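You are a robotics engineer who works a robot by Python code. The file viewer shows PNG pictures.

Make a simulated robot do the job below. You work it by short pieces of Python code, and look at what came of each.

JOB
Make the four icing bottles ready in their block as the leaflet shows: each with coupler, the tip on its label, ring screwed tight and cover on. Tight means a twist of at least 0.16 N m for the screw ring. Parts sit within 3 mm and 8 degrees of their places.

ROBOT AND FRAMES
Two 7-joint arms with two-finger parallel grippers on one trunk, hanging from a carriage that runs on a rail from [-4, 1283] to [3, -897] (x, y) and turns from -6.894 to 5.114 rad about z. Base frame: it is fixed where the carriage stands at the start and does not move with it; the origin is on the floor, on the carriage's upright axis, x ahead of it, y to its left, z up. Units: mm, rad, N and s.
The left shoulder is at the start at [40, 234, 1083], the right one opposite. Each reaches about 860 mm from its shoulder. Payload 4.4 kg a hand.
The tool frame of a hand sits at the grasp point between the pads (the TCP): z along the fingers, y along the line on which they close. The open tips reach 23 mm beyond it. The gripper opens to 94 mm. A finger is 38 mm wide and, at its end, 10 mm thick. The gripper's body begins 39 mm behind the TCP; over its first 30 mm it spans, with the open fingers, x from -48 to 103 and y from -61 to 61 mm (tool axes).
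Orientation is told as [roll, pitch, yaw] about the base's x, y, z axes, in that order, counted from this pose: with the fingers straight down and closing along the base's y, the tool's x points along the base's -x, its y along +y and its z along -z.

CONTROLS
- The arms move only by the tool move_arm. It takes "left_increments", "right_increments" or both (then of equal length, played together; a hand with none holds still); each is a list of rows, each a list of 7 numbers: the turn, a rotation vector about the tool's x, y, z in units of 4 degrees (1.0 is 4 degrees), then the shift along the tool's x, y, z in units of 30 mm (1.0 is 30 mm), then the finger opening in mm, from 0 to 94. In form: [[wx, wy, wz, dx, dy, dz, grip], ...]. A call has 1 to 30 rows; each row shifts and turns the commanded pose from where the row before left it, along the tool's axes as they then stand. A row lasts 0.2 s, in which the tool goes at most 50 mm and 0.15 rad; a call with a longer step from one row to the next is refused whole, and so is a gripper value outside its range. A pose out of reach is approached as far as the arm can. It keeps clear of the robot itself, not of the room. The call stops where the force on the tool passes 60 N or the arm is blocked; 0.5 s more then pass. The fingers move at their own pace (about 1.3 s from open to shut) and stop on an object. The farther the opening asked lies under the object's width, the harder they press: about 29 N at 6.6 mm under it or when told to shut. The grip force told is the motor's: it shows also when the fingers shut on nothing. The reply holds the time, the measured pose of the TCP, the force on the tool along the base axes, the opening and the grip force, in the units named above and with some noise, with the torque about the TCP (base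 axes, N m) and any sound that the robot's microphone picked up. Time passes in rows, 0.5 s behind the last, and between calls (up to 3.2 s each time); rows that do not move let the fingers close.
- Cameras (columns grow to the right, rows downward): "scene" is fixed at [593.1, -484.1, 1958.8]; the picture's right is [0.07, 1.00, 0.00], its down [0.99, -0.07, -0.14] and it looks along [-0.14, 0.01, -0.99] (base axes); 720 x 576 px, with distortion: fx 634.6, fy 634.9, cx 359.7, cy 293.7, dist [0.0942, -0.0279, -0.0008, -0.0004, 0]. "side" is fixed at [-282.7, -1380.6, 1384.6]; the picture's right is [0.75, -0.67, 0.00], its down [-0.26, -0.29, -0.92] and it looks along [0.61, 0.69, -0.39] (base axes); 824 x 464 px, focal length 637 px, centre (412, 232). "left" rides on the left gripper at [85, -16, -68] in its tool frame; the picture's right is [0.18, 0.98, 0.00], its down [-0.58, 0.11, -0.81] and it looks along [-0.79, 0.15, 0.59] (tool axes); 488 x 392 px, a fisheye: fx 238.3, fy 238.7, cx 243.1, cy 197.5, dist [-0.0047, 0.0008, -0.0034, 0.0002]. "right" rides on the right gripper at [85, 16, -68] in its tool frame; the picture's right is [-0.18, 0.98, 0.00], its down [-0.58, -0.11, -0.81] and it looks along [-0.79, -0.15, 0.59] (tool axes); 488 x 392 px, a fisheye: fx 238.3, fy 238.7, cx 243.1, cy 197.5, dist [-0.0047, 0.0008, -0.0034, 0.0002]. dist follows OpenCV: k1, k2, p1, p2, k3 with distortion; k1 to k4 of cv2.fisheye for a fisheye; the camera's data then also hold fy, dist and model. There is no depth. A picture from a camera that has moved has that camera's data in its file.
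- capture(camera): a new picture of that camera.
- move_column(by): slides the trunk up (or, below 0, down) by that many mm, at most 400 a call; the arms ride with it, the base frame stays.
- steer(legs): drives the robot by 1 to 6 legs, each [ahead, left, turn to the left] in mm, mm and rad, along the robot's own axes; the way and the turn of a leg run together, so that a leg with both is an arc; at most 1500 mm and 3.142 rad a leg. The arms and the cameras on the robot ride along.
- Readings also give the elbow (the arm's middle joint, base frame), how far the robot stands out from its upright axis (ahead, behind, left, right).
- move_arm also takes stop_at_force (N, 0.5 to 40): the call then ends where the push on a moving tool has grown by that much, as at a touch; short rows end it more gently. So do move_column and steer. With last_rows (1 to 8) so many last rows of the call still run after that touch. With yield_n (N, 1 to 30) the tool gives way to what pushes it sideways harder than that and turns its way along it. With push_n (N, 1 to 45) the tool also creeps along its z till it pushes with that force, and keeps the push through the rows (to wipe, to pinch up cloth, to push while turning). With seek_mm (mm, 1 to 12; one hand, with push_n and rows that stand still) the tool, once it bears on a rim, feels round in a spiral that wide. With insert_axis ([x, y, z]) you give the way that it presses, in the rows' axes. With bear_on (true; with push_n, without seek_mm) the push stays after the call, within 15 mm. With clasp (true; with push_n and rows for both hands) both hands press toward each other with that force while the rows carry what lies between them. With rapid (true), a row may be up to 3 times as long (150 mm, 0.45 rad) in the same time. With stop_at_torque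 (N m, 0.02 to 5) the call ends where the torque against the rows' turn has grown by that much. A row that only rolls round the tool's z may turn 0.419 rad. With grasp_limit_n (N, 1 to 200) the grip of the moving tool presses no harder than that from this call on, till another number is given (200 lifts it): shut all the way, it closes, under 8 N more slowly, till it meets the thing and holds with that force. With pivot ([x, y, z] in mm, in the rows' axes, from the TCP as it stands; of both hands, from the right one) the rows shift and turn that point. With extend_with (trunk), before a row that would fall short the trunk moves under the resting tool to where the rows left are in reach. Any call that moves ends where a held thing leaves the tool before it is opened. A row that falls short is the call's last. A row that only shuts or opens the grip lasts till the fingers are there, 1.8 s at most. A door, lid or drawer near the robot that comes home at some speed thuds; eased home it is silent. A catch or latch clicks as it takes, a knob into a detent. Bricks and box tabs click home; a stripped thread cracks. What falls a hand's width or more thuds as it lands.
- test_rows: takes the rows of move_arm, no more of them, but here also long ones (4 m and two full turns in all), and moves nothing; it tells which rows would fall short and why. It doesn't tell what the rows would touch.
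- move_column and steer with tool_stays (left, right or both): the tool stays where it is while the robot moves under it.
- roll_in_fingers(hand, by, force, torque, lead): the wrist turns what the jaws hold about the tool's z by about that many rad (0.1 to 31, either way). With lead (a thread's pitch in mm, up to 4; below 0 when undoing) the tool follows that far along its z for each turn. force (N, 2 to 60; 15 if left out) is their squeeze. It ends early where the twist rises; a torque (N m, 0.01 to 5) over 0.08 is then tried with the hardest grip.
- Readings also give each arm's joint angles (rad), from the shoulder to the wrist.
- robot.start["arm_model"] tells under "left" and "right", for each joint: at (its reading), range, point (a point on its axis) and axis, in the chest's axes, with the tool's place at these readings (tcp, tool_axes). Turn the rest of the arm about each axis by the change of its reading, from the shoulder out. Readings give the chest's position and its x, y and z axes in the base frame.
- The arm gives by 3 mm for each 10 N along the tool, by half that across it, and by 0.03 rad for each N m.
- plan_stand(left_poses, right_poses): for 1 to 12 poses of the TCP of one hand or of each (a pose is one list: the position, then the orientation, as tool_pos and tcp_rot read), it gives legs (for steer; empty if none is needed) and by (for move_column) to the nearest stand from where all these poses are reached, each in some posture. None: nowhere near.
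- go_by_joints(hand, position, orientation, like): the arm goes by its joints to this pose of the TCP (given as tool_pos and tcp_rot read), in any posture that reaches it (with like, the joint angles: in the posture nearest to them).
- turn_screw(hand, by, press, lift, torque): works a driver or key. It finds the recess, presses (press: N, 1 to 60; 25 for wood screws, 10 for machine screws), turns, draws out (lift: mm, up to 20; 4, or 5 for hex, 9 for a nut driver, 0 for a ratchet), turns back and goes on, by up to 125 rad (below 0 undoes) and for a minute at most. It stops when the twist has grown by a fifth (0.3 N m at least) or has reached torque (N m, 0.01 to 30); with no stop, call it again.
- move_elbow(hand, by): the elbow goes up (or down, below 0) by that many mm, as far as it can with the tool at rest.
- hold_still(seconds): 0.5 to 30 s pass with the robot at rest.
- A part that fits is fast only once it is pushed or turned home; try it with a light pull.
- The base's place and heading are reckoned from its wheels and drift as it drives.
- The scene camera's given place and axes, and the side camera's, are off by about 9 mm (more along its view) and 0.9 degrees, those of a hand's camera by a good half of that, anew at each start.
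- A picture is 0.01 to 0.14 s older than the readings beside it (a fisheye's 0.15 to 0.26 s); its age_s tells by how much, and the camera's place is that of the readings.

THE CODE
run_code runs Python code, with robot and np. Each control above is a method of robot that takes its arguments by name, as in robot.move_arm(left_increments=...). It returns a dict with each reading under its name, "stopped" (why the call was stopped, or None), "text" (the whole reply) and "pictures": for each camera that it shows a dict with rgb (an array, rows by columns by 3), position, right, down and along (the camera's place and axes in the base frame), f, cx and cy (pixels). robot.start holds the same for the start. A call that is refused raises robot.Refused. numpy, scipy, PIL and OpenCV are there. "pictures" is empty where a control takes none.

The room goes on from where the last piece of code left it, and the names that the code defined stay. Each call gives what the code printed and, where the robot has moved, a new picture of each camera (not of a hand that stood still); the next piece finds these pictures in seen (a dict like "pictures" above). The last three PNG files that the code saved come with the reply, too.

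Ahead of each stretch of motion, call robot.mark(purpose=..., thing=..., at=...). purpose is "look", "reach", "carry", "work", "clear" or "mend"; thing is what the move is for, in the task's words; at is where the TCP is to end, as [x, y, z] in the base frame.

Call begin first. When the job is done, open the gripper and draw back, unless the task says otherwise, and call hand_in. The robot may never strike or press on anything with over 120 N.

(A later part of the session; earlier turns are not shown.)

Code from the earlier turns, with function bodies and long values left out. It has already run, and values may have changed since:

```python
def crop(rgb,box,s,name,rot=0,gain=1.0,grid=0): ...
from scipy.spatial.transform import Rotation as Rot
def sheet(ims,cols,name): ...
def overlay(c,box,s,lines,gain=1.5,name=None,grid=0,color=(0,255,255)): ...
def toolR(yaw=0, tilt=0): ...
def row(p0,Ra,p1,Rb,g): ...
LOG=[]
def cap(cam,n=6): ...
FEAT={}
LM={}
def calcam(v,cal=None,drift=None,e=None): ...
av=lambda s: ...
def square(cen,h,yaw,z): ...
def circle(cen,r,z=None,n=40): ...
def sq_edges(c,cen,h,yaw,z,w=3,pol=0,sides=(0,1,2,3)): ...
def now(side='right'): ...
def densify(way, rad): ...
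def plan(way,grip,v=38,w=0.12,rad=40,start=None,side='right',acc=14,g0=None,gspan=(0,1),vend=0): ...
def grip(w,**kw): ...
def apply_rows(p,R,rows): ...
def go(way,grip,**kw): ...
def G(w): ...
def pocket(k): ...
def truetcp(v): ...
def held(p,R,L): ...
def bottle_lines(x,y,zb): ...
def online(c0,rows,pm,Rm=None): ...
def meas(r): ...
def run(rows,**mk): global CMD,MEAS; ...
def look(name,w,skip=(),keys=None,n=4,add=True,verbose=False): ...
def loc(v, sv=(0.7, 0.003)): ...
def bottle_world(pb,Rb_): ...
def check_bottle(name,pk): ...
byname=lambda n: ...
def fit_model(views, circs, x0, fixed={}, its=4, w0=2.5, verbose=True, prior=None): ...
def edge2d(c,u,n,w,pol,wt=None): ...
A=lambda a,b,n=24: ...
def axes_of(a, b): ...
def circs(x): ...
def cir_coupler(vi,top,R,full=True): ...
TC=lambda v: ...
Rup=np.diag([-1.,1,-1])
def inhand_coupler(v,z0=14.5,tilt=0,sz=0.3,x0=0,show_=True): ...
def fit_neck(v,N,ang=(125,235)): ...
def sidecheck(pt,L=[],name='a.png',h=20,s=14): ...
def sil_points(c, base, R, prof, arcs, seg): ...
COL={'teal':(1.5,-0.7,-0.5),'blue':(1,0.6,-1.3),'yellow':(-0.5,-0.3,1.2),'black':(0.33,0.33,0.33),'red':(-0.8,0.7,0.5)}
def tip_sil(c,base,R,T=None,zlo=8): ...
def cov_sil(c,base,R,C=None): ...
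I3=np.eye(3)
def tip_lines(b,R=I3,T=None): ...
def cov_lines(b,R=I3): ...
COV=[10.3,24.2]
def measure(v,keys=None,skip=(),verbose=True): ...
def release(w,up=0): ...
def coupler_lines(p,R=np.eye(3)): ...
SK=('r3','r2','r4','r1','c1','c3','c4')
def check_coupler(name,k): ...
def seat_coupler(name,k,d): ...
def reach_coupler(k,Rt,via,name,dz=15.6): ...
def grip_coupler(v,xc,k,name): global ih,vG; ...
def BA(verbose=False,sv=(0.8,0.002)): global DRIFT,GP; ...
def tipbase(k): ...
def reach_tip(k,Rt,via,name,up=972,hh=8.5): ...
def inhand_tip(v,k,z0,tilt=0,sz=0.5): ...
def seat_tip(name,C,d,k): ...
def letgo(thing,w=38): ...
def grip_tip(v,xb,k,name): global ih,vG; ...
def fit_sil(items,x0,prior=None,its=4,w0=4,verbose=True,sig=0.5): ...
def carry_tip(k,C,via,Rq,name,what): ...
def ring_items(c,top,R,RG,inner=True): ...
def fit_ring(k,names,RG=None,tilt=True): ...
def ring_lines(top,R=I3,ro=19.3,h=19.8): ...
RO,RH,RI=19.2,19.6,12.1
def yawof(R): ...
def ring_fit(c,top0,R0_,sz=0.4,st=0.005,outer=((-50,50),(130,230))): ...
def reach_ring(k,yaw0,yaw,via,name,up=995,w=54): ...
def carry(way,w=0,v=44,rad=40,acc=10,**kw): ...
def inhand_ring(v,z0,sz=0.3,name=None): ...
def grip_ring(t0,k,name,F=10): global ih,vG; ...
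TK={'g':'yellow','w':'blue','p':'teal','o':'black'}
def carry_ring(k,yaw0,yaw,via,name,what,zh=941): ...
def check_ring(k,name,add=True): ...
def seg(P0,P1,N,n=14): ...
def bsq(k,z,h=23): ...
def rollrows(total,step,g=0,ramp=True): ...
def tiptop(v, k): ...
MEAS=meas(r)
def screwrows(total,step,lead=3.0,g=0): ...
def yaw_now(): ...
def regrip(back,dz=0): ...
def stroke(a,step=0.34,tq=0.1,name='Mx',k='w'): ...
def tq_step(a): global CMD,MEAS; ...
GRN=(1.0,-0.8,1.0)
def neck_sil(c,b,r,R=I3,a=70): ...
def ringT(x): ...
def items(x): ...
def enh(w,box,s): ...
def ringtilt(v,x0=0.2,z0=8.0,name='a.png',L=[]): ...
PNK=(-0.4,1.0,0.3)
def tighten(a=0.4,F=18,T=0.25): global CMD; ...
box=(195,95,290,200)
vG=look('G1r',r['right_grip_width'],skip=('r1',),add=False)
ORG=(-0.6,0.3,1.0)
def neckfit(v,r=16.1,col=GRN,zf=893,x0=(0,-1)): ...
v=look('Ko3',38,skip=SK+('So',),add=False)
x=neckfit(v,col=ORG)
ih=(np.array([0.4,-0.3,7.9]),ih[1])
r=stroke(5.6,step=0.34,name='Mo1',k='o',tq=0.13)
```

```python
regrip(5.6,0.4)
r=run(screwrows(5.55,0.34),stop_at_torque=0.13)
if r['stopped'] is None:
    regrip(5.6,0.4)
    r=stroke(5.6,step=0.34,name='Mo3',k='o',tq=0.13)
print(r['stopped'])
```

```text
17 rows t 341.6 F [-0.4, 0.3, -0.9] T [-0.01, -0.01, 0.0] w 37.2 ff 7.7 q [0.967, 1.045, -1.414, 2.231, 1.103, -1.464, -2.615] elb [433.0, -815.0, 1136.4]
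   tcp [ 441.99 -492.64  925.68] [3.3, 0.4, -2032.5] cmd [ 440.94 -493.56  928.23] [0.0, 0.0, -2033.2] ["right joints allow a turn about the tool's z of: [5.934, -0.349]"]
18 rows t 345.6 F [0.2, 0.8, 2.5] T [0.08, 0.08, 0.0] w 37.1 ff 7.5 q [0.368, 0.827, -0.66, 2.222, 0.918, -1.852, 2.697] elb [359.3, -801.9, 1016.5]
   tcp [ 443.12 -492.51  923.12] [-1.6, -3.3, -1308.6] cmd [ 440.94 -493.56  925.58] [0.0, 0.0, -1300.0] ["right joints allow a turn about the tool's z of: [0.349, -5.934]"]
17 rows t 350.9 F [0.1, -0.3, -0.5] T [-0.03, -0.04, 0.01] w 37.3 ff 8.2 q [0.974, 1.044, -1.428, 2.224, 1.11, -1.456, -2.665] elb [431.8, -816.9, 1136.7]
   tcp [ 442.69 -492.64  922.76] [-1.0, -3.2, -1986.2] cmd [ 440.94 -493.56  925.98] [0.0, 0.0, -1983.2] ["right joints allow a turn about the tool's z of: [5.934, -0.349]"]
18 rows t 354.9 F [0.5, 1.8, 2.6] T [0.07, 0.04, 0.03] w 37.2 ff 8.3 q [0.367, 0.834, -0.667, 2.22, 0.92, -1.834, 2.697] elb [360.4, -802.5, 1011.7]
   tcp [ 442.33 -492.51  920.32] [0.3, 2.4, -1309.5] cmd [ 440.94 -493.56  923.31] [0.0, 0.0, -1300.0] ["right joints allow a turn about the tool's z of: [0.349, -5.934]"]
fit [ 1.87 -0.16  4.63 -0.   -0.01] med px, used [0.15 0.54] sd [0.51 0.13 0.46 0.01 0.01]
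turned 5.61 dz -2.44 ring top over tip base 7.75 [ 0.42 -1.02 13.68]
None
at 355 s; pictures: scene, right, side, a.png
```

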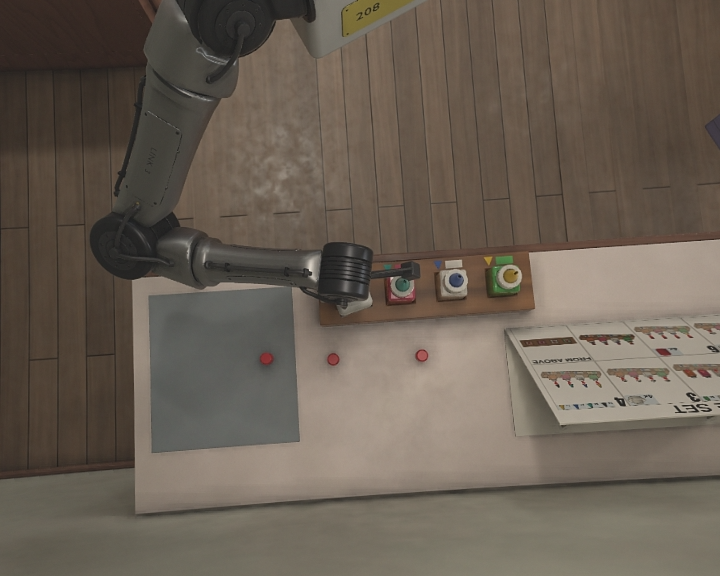

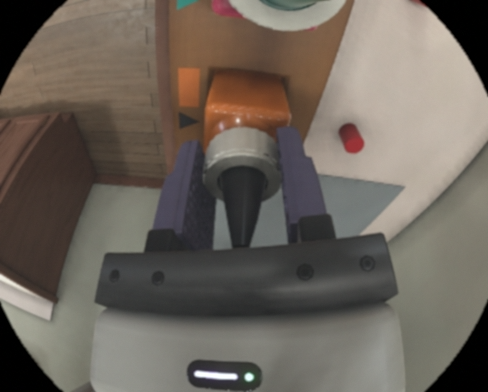

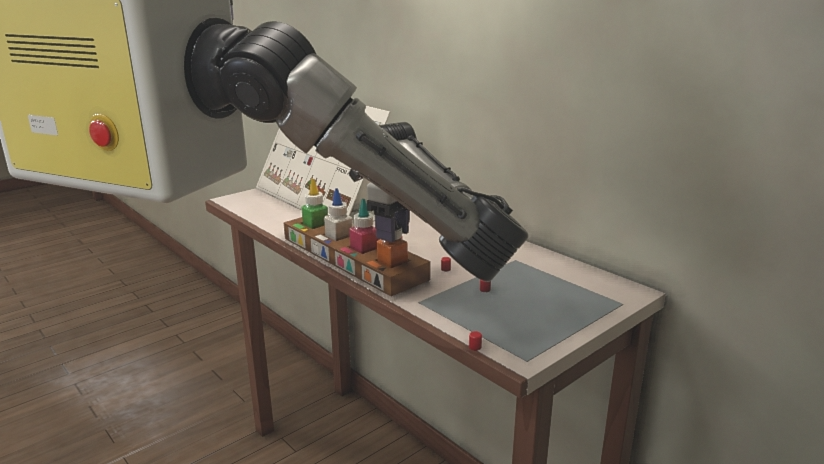

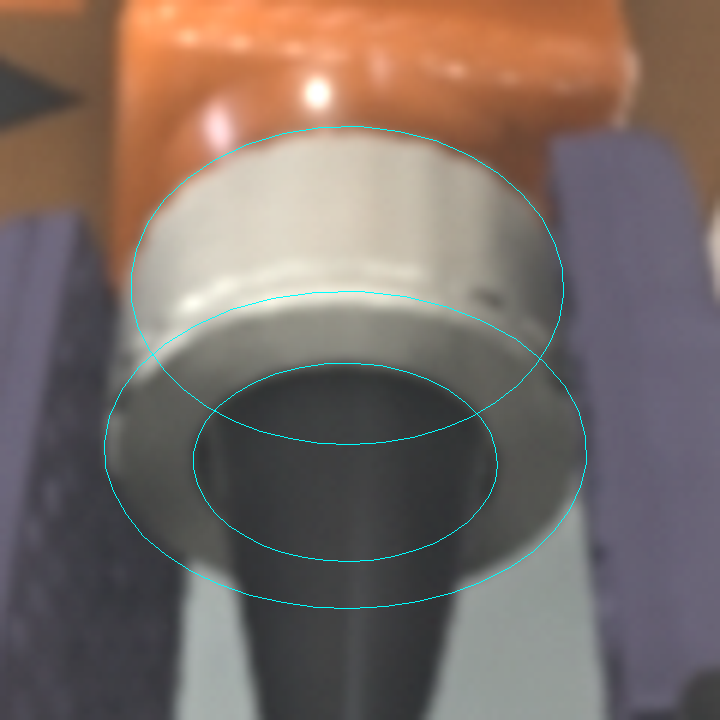

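```python
regrip(5.08,1.0)
y0=yawof(MEAS[1])
r=run(screwrows(4.4,0.19),stop_at_torque=0.15); print('turned',(y0-yawof(MEAS[1]))%6.283)
vO=look('Mo4',38,skip=SK+('So',),add=False); t=inhand_ring(vO,6.5,sz=1.0,name='a.png')
```

```text
16 rows t 359.9 F [-0.8, 0.7, 0.8] T [-0.03, -0.02, 0.0] w 36.8 ff 8.4 q [0.929, 1.04, -1.382, 2.224, 1.091, -1.471, -2.155] elb [431.1, -818.1, 1129.2]
   tcp [ 441.74 -491.7   921.34] [1.5, 0.5, -2503.6] cmd [ 440.94 -493.56  924.31] [0.0, 0.0, -2503.2] ["right joints allow a turn about the tool's z of: [5.411, -0.873]"]
25 rows t 364.3 F [1.0, 1.2, 0.3] T [0.01, -0.08, -0.13] w 36.8 ff 8.3 q [0.59, 0.963, -0.969, 2.217, 1.016, -1.655, 1.002] elb [398.1, -816.7, 1071.7]
   tcp [ 442.6  -492.45  919.24] [6.3, -0.4, 508.3] cmd [ 440.94 -493.56  922.74] [0.0, 0.0, 507.5] ["right joints allow a turn about the tool's z of: [2.269, -4.189]", 'stopped in row 20 (right hand): the torque grew by the amount asked; the commanded pose is now the measured one']
turned 3.2710831770003486
fit [ 0.85 -0.17  5.48  0.01 -0.01] med px, used [0.15 0.44] sd [0.74 0.23 0.67 0.01 0.01]
at 364 s; pictures: scene, right, side, a.png
```

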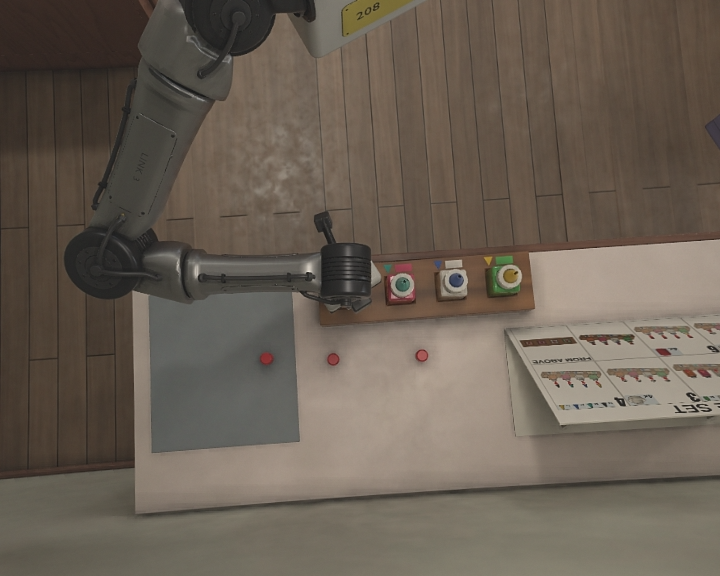

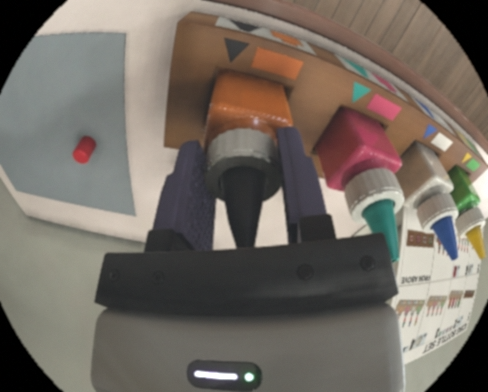

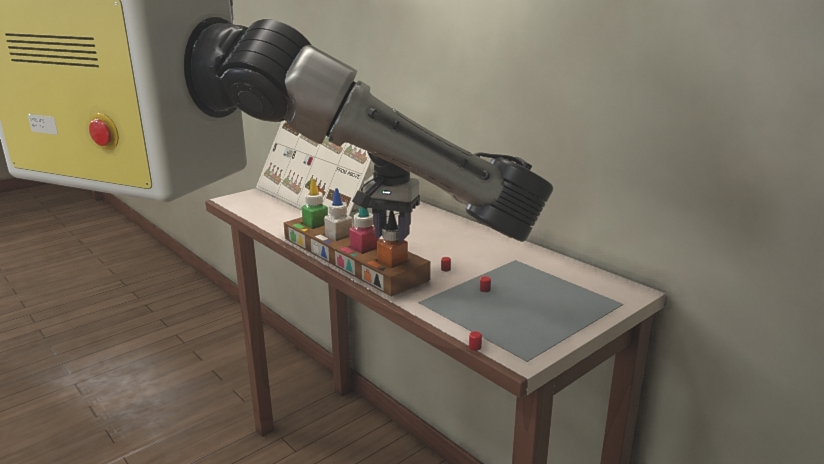

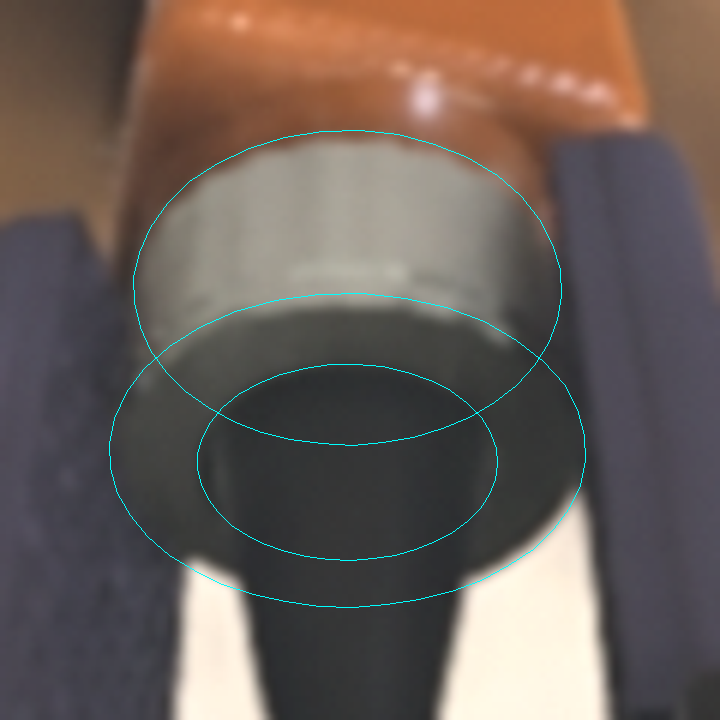

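```python
CMD=(MEAS[0].copy(),MEAS[1].copy())
r=run([G(0)]+[[0,0,float(0.04/np.radians(4)),0,0,0,0]]*3+[G(0)]*2,grasp_limit_n=18); T=r['right_torque'][2]
for i in range(4):
    if T>=0.25: break
    T=tq_step(0.06 if T<0.18 else 0.04)
vO2=look('Mo5',38,skip=SK+('So',),add=False)
sheet([enh(w,box,7) for w in (vO,vO2)],2,'a.png')
```

```text
6 rows t 365.6 F [1.0, 3.1, -0.3] T [0.04, 0.03, 0.21] w 36.4 ff 16.9 q [0.576, 0.958, -0.953, 2.217, 1.011, -1.662, 1.098] elb [394.6, -816.0, 1066.9]
   tcp [ 442.62 -491.96  919.56] [6.7, -0.7, 406.7] cmd [ 442.6  -492.45  919.24] [6.3, 0.4, 388.3] ["right joints allow a turn about the tool's z of: [2.094, -4.189]"]
yaw 0.365 T [-0.01, 0.0, 0.22] F [0.0, 2.9, -0.8] ff 17.0 []
yaw 0.327 T [0.09, 0.0, 0.27] F [-0.4, 3.0, 0.2] ff 16.4 []
at 367 s; pictures: scene, right, side, a.png
```

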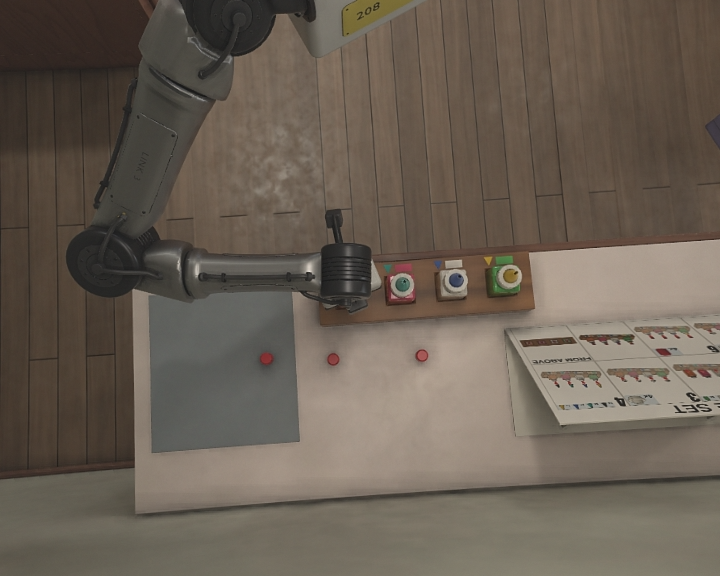

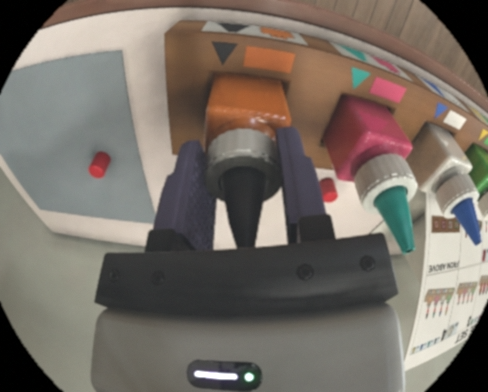

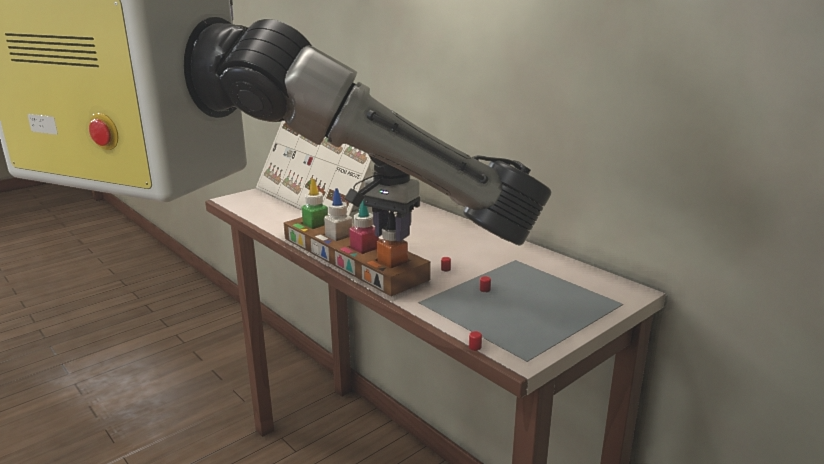

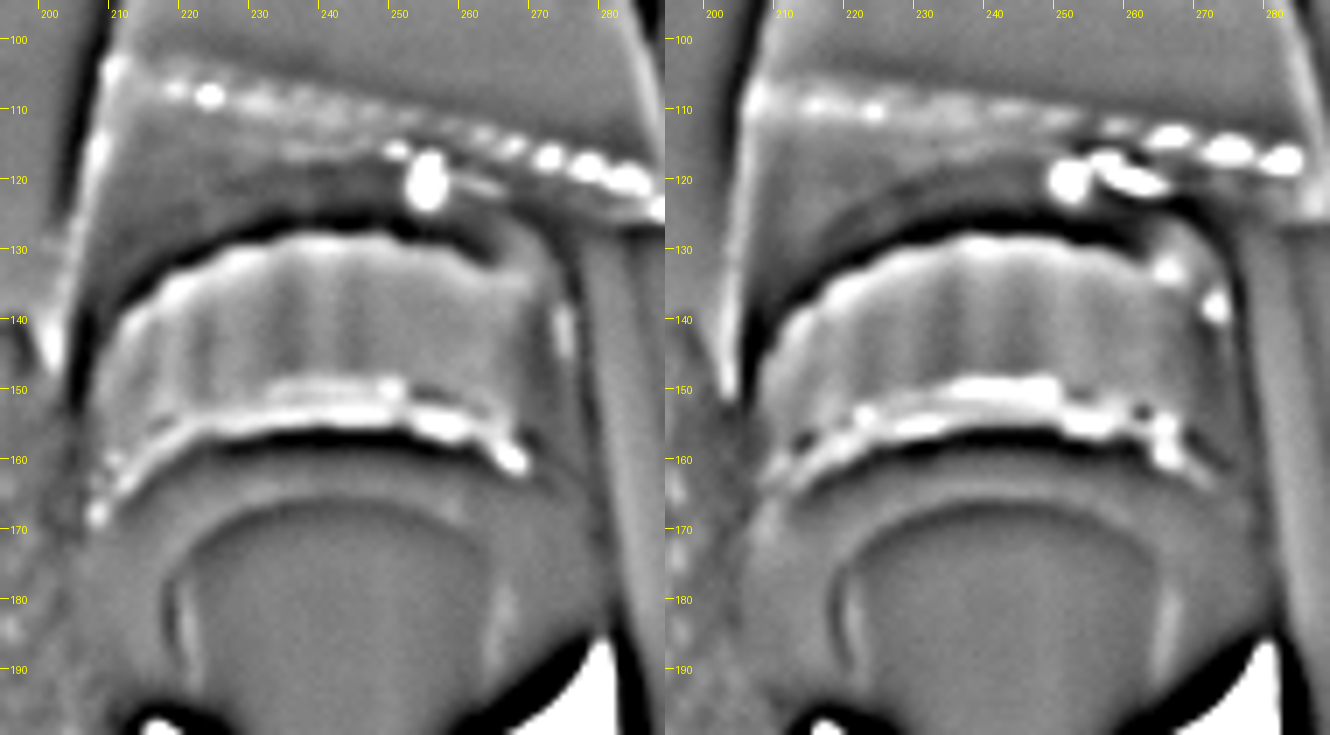

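```python
letgo('screw ring on the orange bottle',50)
FEAT.pop('So',None)
BASE={'V1':798.8,'V2':800.8,'V3':798.8,'V4':798.8}
def cov_fit(v,k,b0,tool=False):
    c=calcam(v,e=v.get('e')); c['mask']=None
    x=fit_sil(lambda x:[(c,cov_sil(c,np.array([x[0],x[1],b0[2]]),I3),1,COL['red'])],b0[:2],w0=5)
    return np.array([x[0],x[1],b0[2]]),c
def reach_cov(k,yaw0,yaw,via,name,up=998,w=40):
    b=np.r_[LM[k][:2],BASE[k]]; tp=b+[0,0,30.2]; Rt=toolR(yaw)
    robot.mark(purpose='reach',thing='cover',at=[*map(float,tp)])
    pts=[np.array([*CMD[0][:2],up])]+[np.array(a,float) for a in via]+[tp+[0,0,45]]
    Ls=np.r_[0,np.cumsum([np.linalg.norm(pts[i+1]-pts[i]) for i in range(len(pts)-1)])]
    way=[(pts[0],CMD[1])]+[(pts[i],toolR(yaw0+(yaw-yaw0)*Ls[i]/Ls[-1])) for i in range(1,len(pts))]+[(tp,Rt)]
    r=carry(way,w=w,rad=[25]+[70]*len(via)+[25],v=44,gspan=(0.3,0.7),g0=LOG[-1]['right_grip_width'])
    v=look(name,w,verbose=True,skip=(k,)); p,R=loc(v)
    t,c=cov_fit(v,k,b); it=R.T@(t-p); print('cover',b,'seen',t,'base in tool',it)
    overlay(c,(195,105,295,215),6,cov_lines(t),gain=1.3,name='a.png')
    return v,t,it
v,tV,it=reach_cov('V1',yawof(CMD[1]),1.6,[(425,-590,990)],'V1a')
```

```text
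1 rows t 368.4 F [-1.0, 0.6, -0.2] T [0.02, 0.0, 0.01] w 49.5 ff 0.1 q [0.564, 0.956, -0.937, 2.217, 1.009, -1.669, 1.182] elb [393.6, -819.3, 1065.3]
   tcp [ 442.7  -493.44  919.73] [6.4, 0.6, 316.4] cmd [ 442.6  -492.45  919.24] [6.2, 0.9, 308.3] ["right joints allow a turn about the tool's z of: [2.094, -4.363]"]
18 rows t 372.1 F [-0.5, -0.2, 0.1] T [0.02, 0.01, -0.03] w 39.7 ff 0.0 q [0.11, 1.644, -1.159, 2.135, 0.892, -0.693, -0.319] elb [312.4, -947.3, 1255.0]
   tcp [ 389.45 -770.71  830.38] [0.5, -0.9, 1608.0] cmd [ 388.16 -770.15  829.  ] [0.0, 0.0, 1600.0] ["right joints allow a turn about the tool's z of: [3.316, -2.618]"]
   loc [] e [0. 0. 0.] [0. 0. 0.] tcp [ 389.45 -770.71  830.38] [   0.52   -0.87 1608.04]
fit [ 386.56 -771.27] med px, used [0.29 0.94] sd [0.07 0.13]
cover [ 388.16 -770.15  798.8 ] seen [ 386.56 -771.27  798.8 ] base in tool [ 0.47  2.89 31.58]
at 372 s; pictures: scene, right, side, a.png
```

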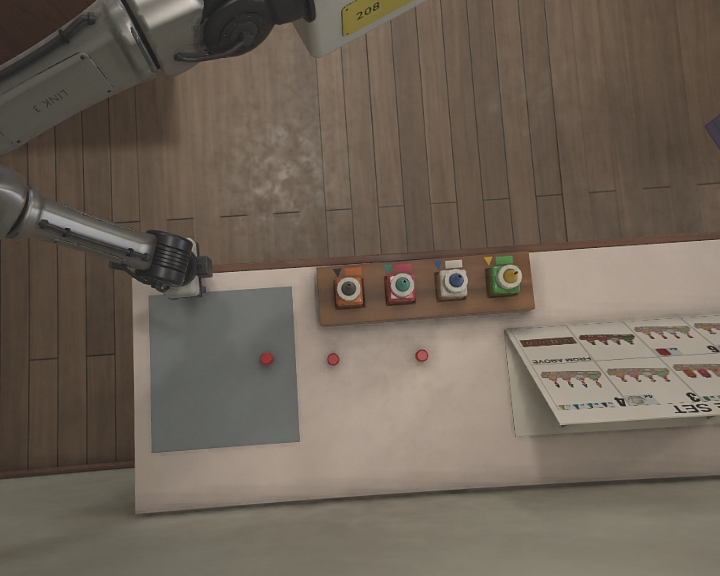

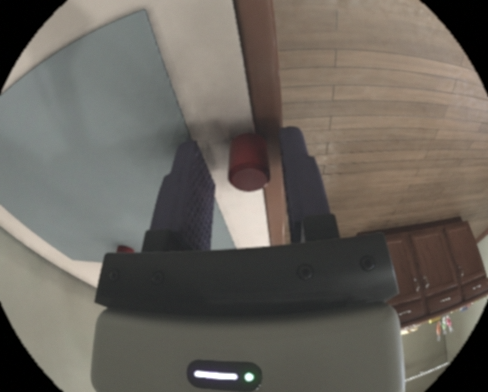

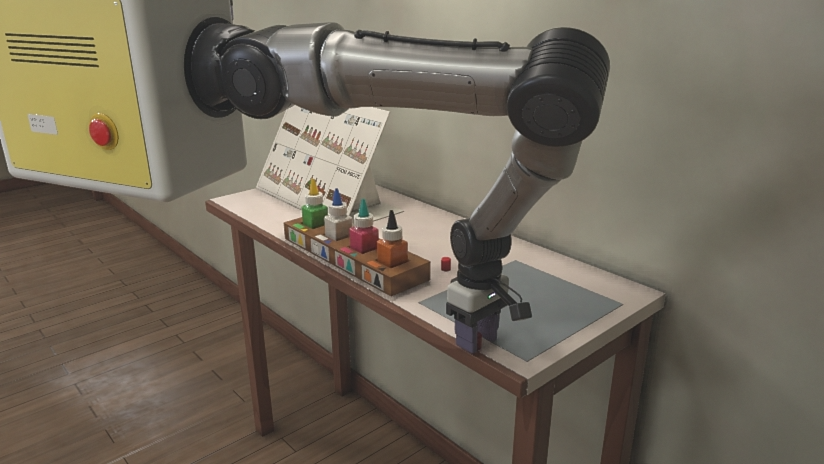

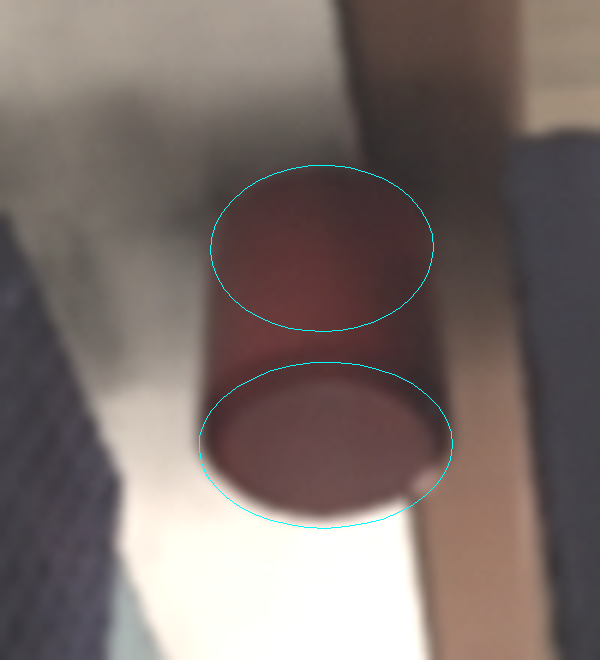

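```python
def inhand_cov(v,z0,name='b.png',x0=0.0,sz=0.3):
    tc=TC(v); tc['mask']=None
    def items(x):
        R=Rot.from_rotvec([0,x[3],0]).as_matrix()@Rup; r,h=COV
        return [(tc,sil_points(tc,x[:3],R,None,[(r,0.2,-55,55,12),(r-0.4,h-0.5,135,225,10)],[]),1,COL['red'])]
    x=fit_sil(items,[x0,-0.35,z0,0],prior=lambda x:np.array([(x[2]-z0)/sz,x[3]/0.03,(x[1]+0.35)/0.5]),w0=4)
    R=Rot.from_rotvec([0,x[3],0]).as_matrix()@Rup
    if name: overlay(tc,(195,105,295,215),6,cov_lines(x[:3],R),gain=1.5,name=name)
    return x[:3],R
def grip_cov(it,tV,k,name,F=22):
    global ih,vG
    r=run([row(*CMD,CMD[0]+CMD[1]@[it[0],it[1]+0.35,it[2]-30.2],CMD[1],32),G(0)],grasp_limit_n=F)
    assert 17<r['right_grip_width']<23
    vG=look(name,r['right_grip_width'],skip=(k,),add=False); FEAT.pop(k,None)
    p,R=loc(vG); z0=(R.T@(tV-p))[2]; ih=inhand_cov(vG,z0); print(ih[0])
grip_cov(it,tV,'V1','V1b')
```

```text
2 rows t 373.5 F [0.2, -0.5, 0.2] T [0.01, 0.01, 0.03] w 21.1 ff 20.2 q [0.105, 1.646, -1.164, 2.138, 0.876, -0.688, -0.304] elb [311.4, -948.3, 1256.8]
   tcp [ 386.58 -772.08  829.88] [-1.0, -0.2, 1606.9] cmd [ 384.93 -770.71  827.62] [0.0, 0.0, 1600.0] ["right joints allow a turn about the tool's z of: [3.316, -2.618]"]
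   loc [] e [0. 0. 0.] [0. 0. 0.] tcp [ 386.58 -772.08  829.88] [  -1.02   -0.16 1606.91]
Traceback (most recent call last):
  File "code140", line 16, in <module>
    grip_cov(it,tV,'V1','V1b')
    ~~~~~~~~^^^^^^^^^^^^^^^^^^
  File "code140", line 15, in grip_cov
    p,R=loc(vG); z0=(R.T@(tV-p))[2]; ih=inhand_cov(vG,z0); print(ih[0])
                                        ~~~~~~~~~~^^^^^^^
  File "code140", line 7, in inhand_cov
    R=Rot.from_rotvec([0,x[3],0]).as_matrix()@Rup
                         ~^^^
TypeError: 'NoneType' object is not subscriptable
at 374 s; pictures: scene, right, side
```

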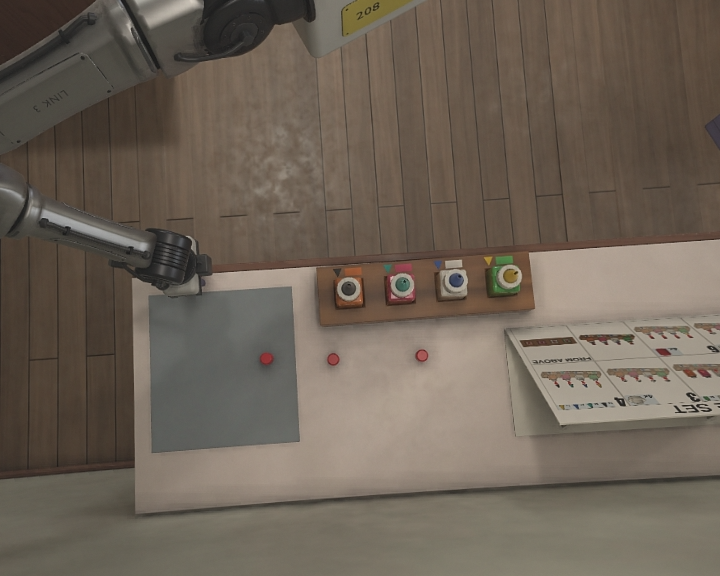

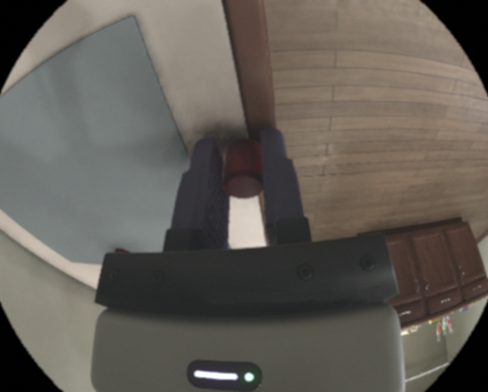

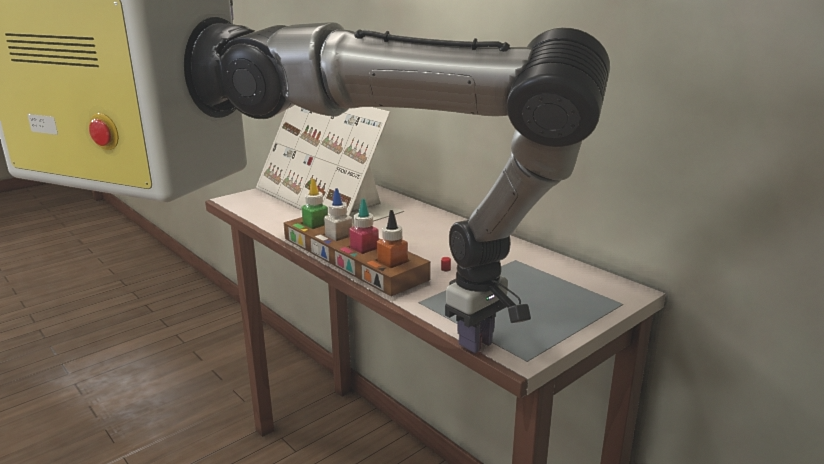

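```python
tc=TC(vG); tc['mask']=None
p,R=MEAS; z0=(R.T@(tV-p)); print(z0)
ims=[overlay(tc,(205,115,285,215),8,cov_lines(np.array([xx,-0.35,z0[2]]),Rup),gain=2.2) for xx in (-1,-4)]+[crop(vG['rgb'],(205,115,285,215),8,None,gain=2.5,grid=10)]
sheet(ims,3,'a.png')
s_=cap('side',6); crop(s_['rgb'],(445,300,505,370),12,'b.png',gain=1.5)
```

```text
[-0.81  0.02 31.08]
at 374 s; pictures: a.png, b.png
```

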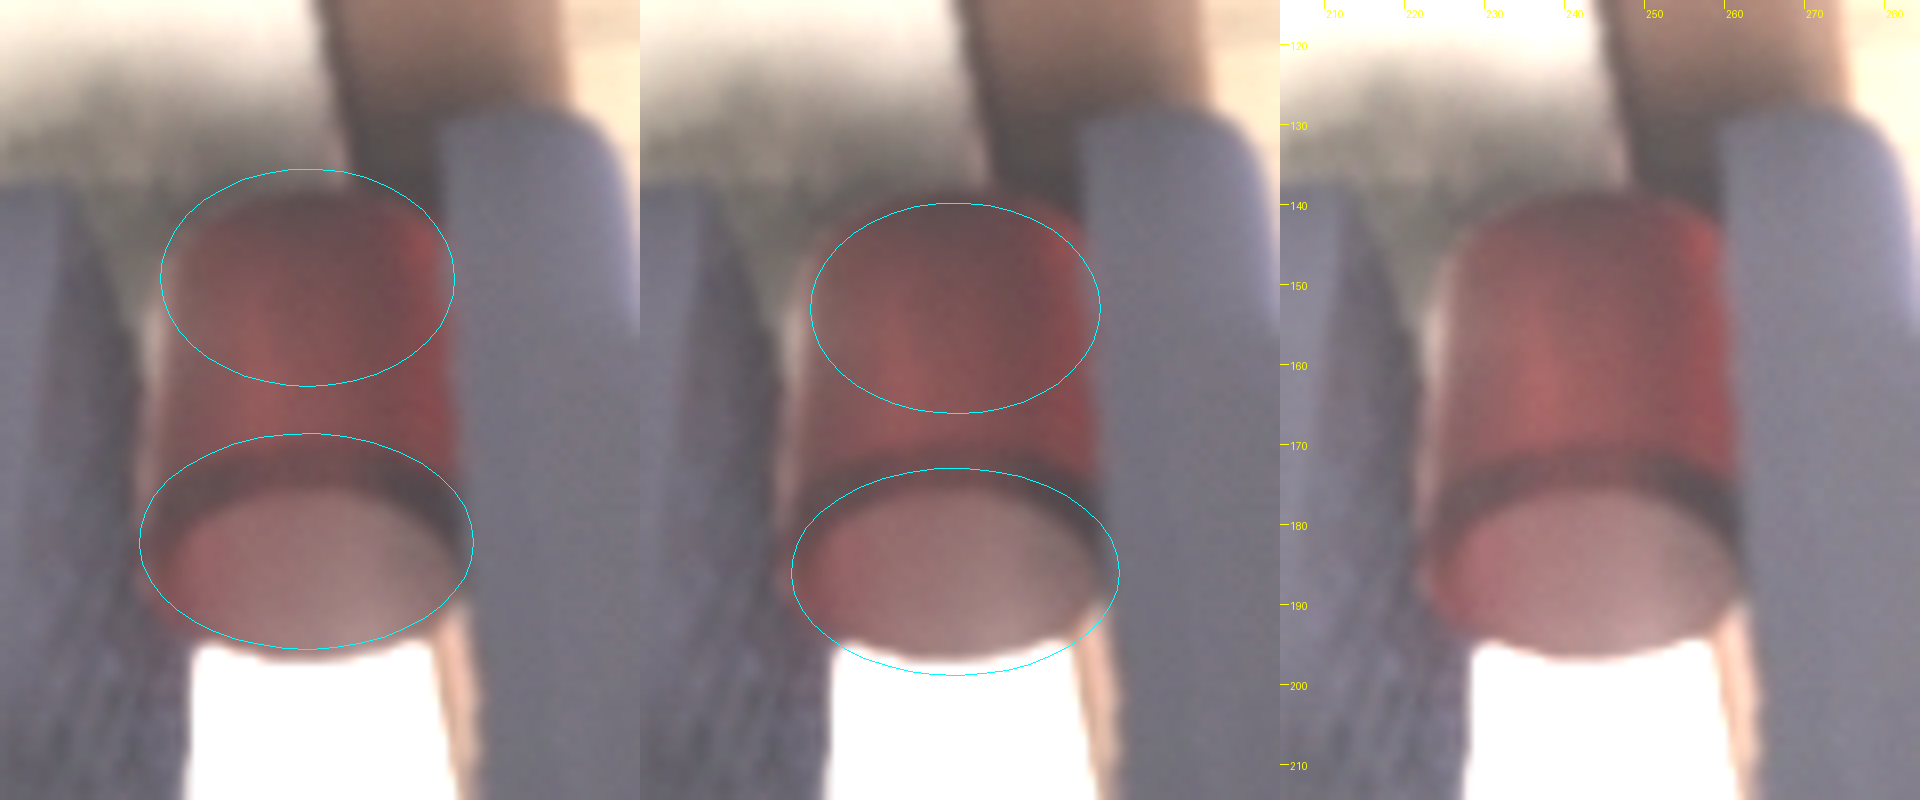

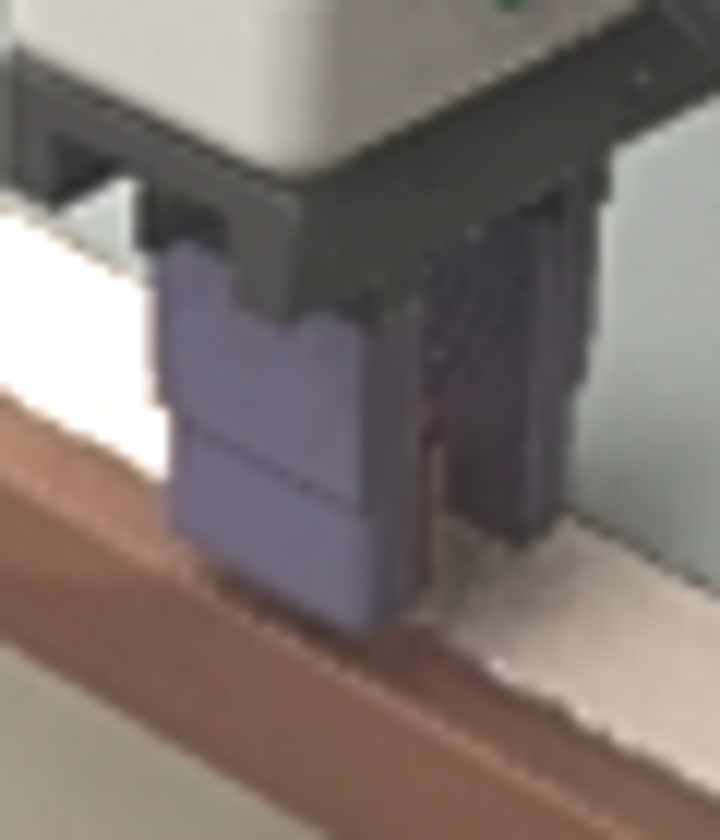

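```python
ih=(np.array([-3.1,-0.35,31.0]),Rup)
AX={'o':np.array([443.2,-491.6]),'p':np.array([441.6,-402.0]),'w':np.array([440.9,-311.2]),'g':np.array([439.5,-221.3])}
NAME={'o':'orange','p':'pink','w':'white','g':'green'}
def seat_fit(v,k,zt=912.5):
    # top face of the screwed-on ring (outer rim and hole) plus the lower cone, in the tool frame
    tc=TC(v); tc['mask']=None; p,R=v['tcp']; Rb=R.T; t0=R.T@(np.r_[AX[k],zt]-p)
    def items(x):
        b=np.array([x[0],x[1],t0[2]])
        return [(tc,sil_points(tc,b,Rb,None,[(11.3,0,-75,75,16)],[]),1,COL[TK[k]]),(tc,sil_points(tc,b,Rb,None,[(RO-0.2,-RH+0.3,-50,50,14)],[]),0,{'o':ORG,'p':PNK,'g':GRN,'w':None}[k])]
    x=fit_sil(items,t0[:2],w0=4)
    return np.array([x[0],x[1],t0[2]]),Rb
def carry_cov(k,yaw0,yaw,via,name,zb=952):
    Rq=toolR(yaw); off=Rq@ih[0]; tq=np.array([AX[k][0]-off[0],AX[k][1]-off[1],zb+ih[0][2]])
    robot.mark(purpose='carry',thing='cover onto the tip of the '+NAME[k]+' bottle',at=[*map(float,tq[:2]),956])
    pts=[CMD[0]+[0,0,55]]+[np.array(a,float) for a in via]+[np.array([*tq[:2],tq[2]+24])]
    Ls=np.r_[0,np.cumsum([np.linalg.norm(pts[i+1]-pts[i]) for i in range(len(pts)-1)])]+40
    way=[(pts[i],toolR(yaw0+(yaw-yaw0)*Ls[i]/Ls[-1])) for i in range(len(pts))]+[(tq,Rq)]
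    carry(way,rad=[40]+[60]*len(via)+[14],v=42,acc=9)
    return look(name,21,verbose=True,skip=SK+('Sg','Sw','Sp','So'),add=False)
v=carry_cov('o',1.6,1.6,[(425,-590,1000)],'Vo1')
tc=TC(v); p,R=v['tcp']; t0=R.T@(np.r_[AX['o'],912.5]-p); print('expected ring top in tool',t0)
L=ring_lines(t0,R.T,RO,RH)+tip_lines(t0+[0,0,4.8],R.T)+cov_lines(ih[0],Rup)
sheet([overlay(tc,(195,65,295,215),6,L,gain=1.5),crop(v['rgb'],(195,65,295,215),6,None,gain=1.7,grid=10)],2,'a.png')
```

```text
15 rows t 376.6 F [1.1, -0.8, 0.0] T [-0.03, -0.02, -0.05] w 21.1 ff 19.9 q [0.703, 0.99, -0.922, 2.306, 1.162, -1.768, -0.037] elb [412.9, -815.2, 1095.2]
   tcp [ 442.2  -494.52  983.82] [-1.2, 1.0, 1608.0] cmd [ 442.94 -494.71  983.  ] [0.0, 0.0, 1600.0] ["right joints allow a turn about the tool's z of: [3.142, -2.967]"]
    Lo [ 0.5  -0.94] [ 7.  14.8] 0.13 
    V3 [-0.77  0.1 ] [0.26 1.  ] 
expected ring top in tool [-2.95 -1.02 71.32]
at 377 s; pictures: scene, right, side, a.png
```

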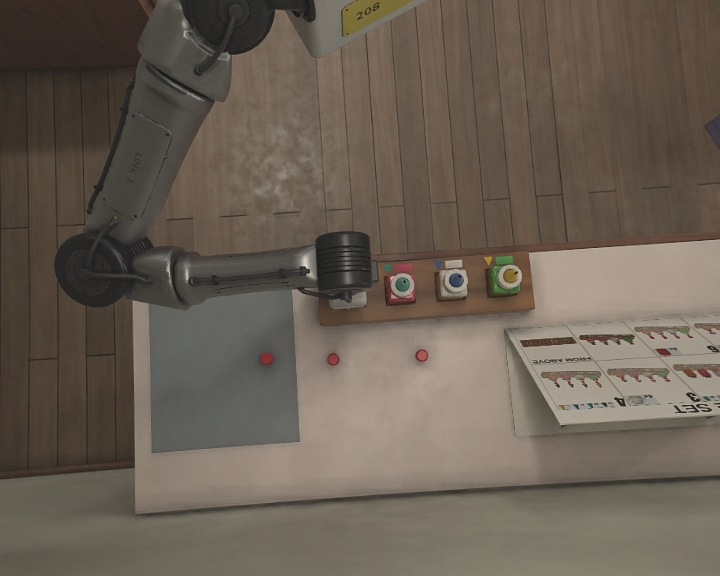

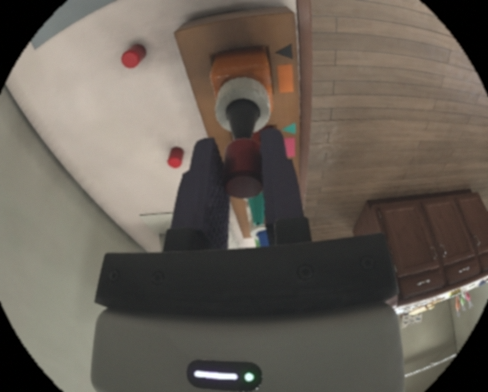

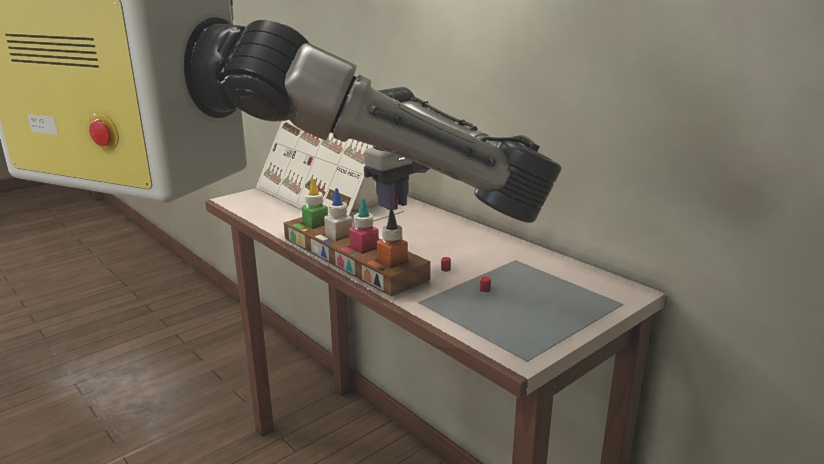

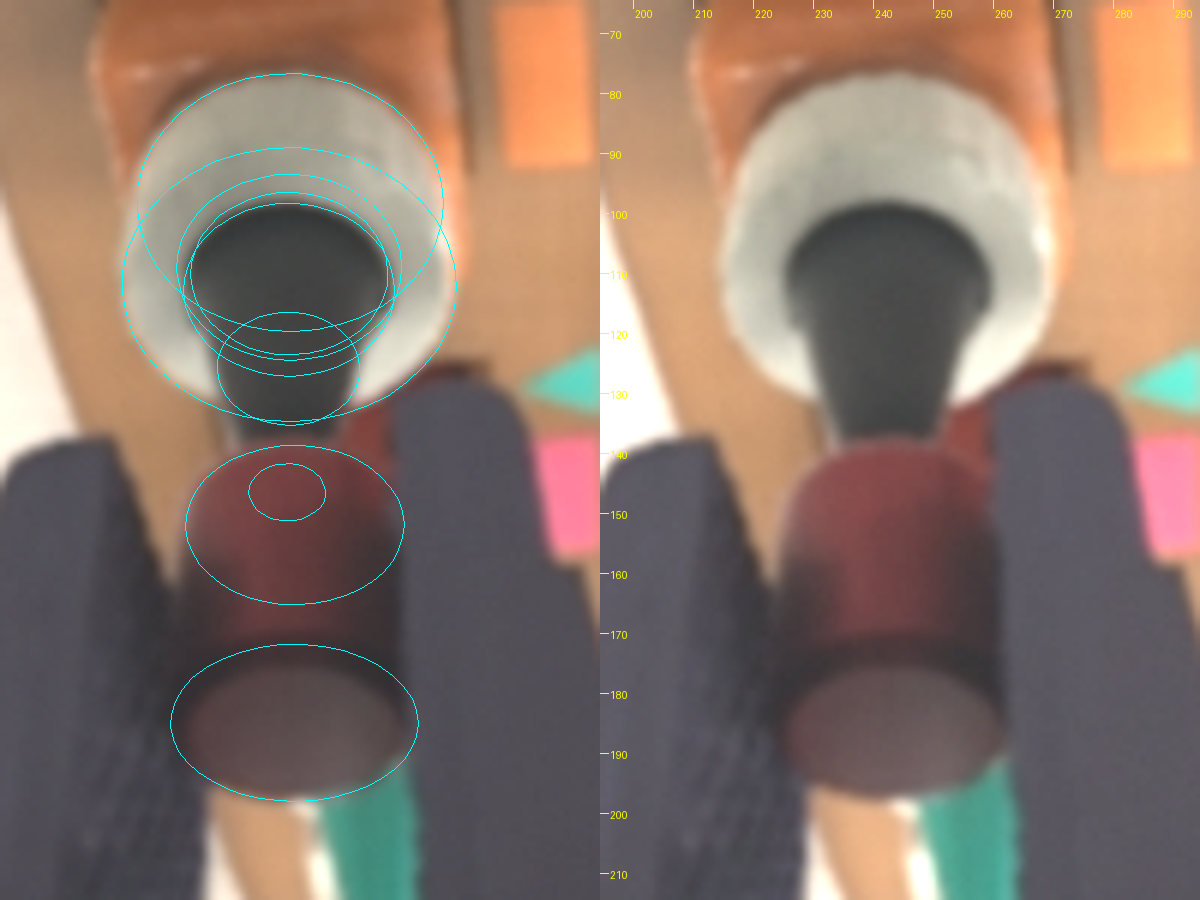

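```python
robot.mark(purpose='carry',thing='cover onto the tip of the orange bottle',at=[443.0,-494.6,956])
rows=[[0,0,0,-0.1/30,-0.8/30,2.5/30,0]]+[[0,0,0,0,0,4.5/30,0]]*3+[[0,0,0,0,0,3/30,0]]+[[0,0,0,0,0,1.5/30,0]]*10
r=run(rows,stop_at_force=4)
def showcov(name,k,box=(195,75,295,215)):
    v=look(name,21,skip=SK+('Sg','Sw','Sp','So'),add=False)
    tc=TC(v); p,R=v['tcp']; t0=R.T@(np.r_[AX[k],912.5]-p); print('expected ring top in tool',t0,'cover bottom z',(p+R@ih[0])[2])
    L=ring_lines(t0,R.T,RO,RH)+cov_lines(ih[0],Rup); P=np.r_[AX[k],925]
    sheet([overlay(tc,box,5,L,gain=1.5),crop(v['rgb'],box,5,None,gain=1.8,grid=10),sidecheck(P,[],h=22,s=12)],3,'a.png'); return v
v=showcov('Vo2','o')
```

```text
15 rows t 379.5 F [-0.2, 1.1, -1.2] T [0.09, 0.04, -0.04] w 21.1 ff 20.1 q [0.663, 0.984, -0.948, 2.274, 1.103, -1.719, -0.061] elb [408.5, -818.5, 1083.2]
   tcp [ 442.95 -493.86  958.71] [-0.9, -1.6, 1607.2] cmd [ 443.74 -494.59  958.71] [0.0, 0.0, 1600.0] ["right joints allow a turn about the tool's z of: [3.142, -2.967]", 'heard: snap', "stopped in row 12 (right hand): the force on the tool changed by as much as was asked; the commanded pose now lies on the row's line, as far along as the tool got"]
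expected ring top in tool [-2.17 -0.29 46.21] cover bottom z 927.7152813194712
at 379 s; pictures: scene, right, side, a.png
```

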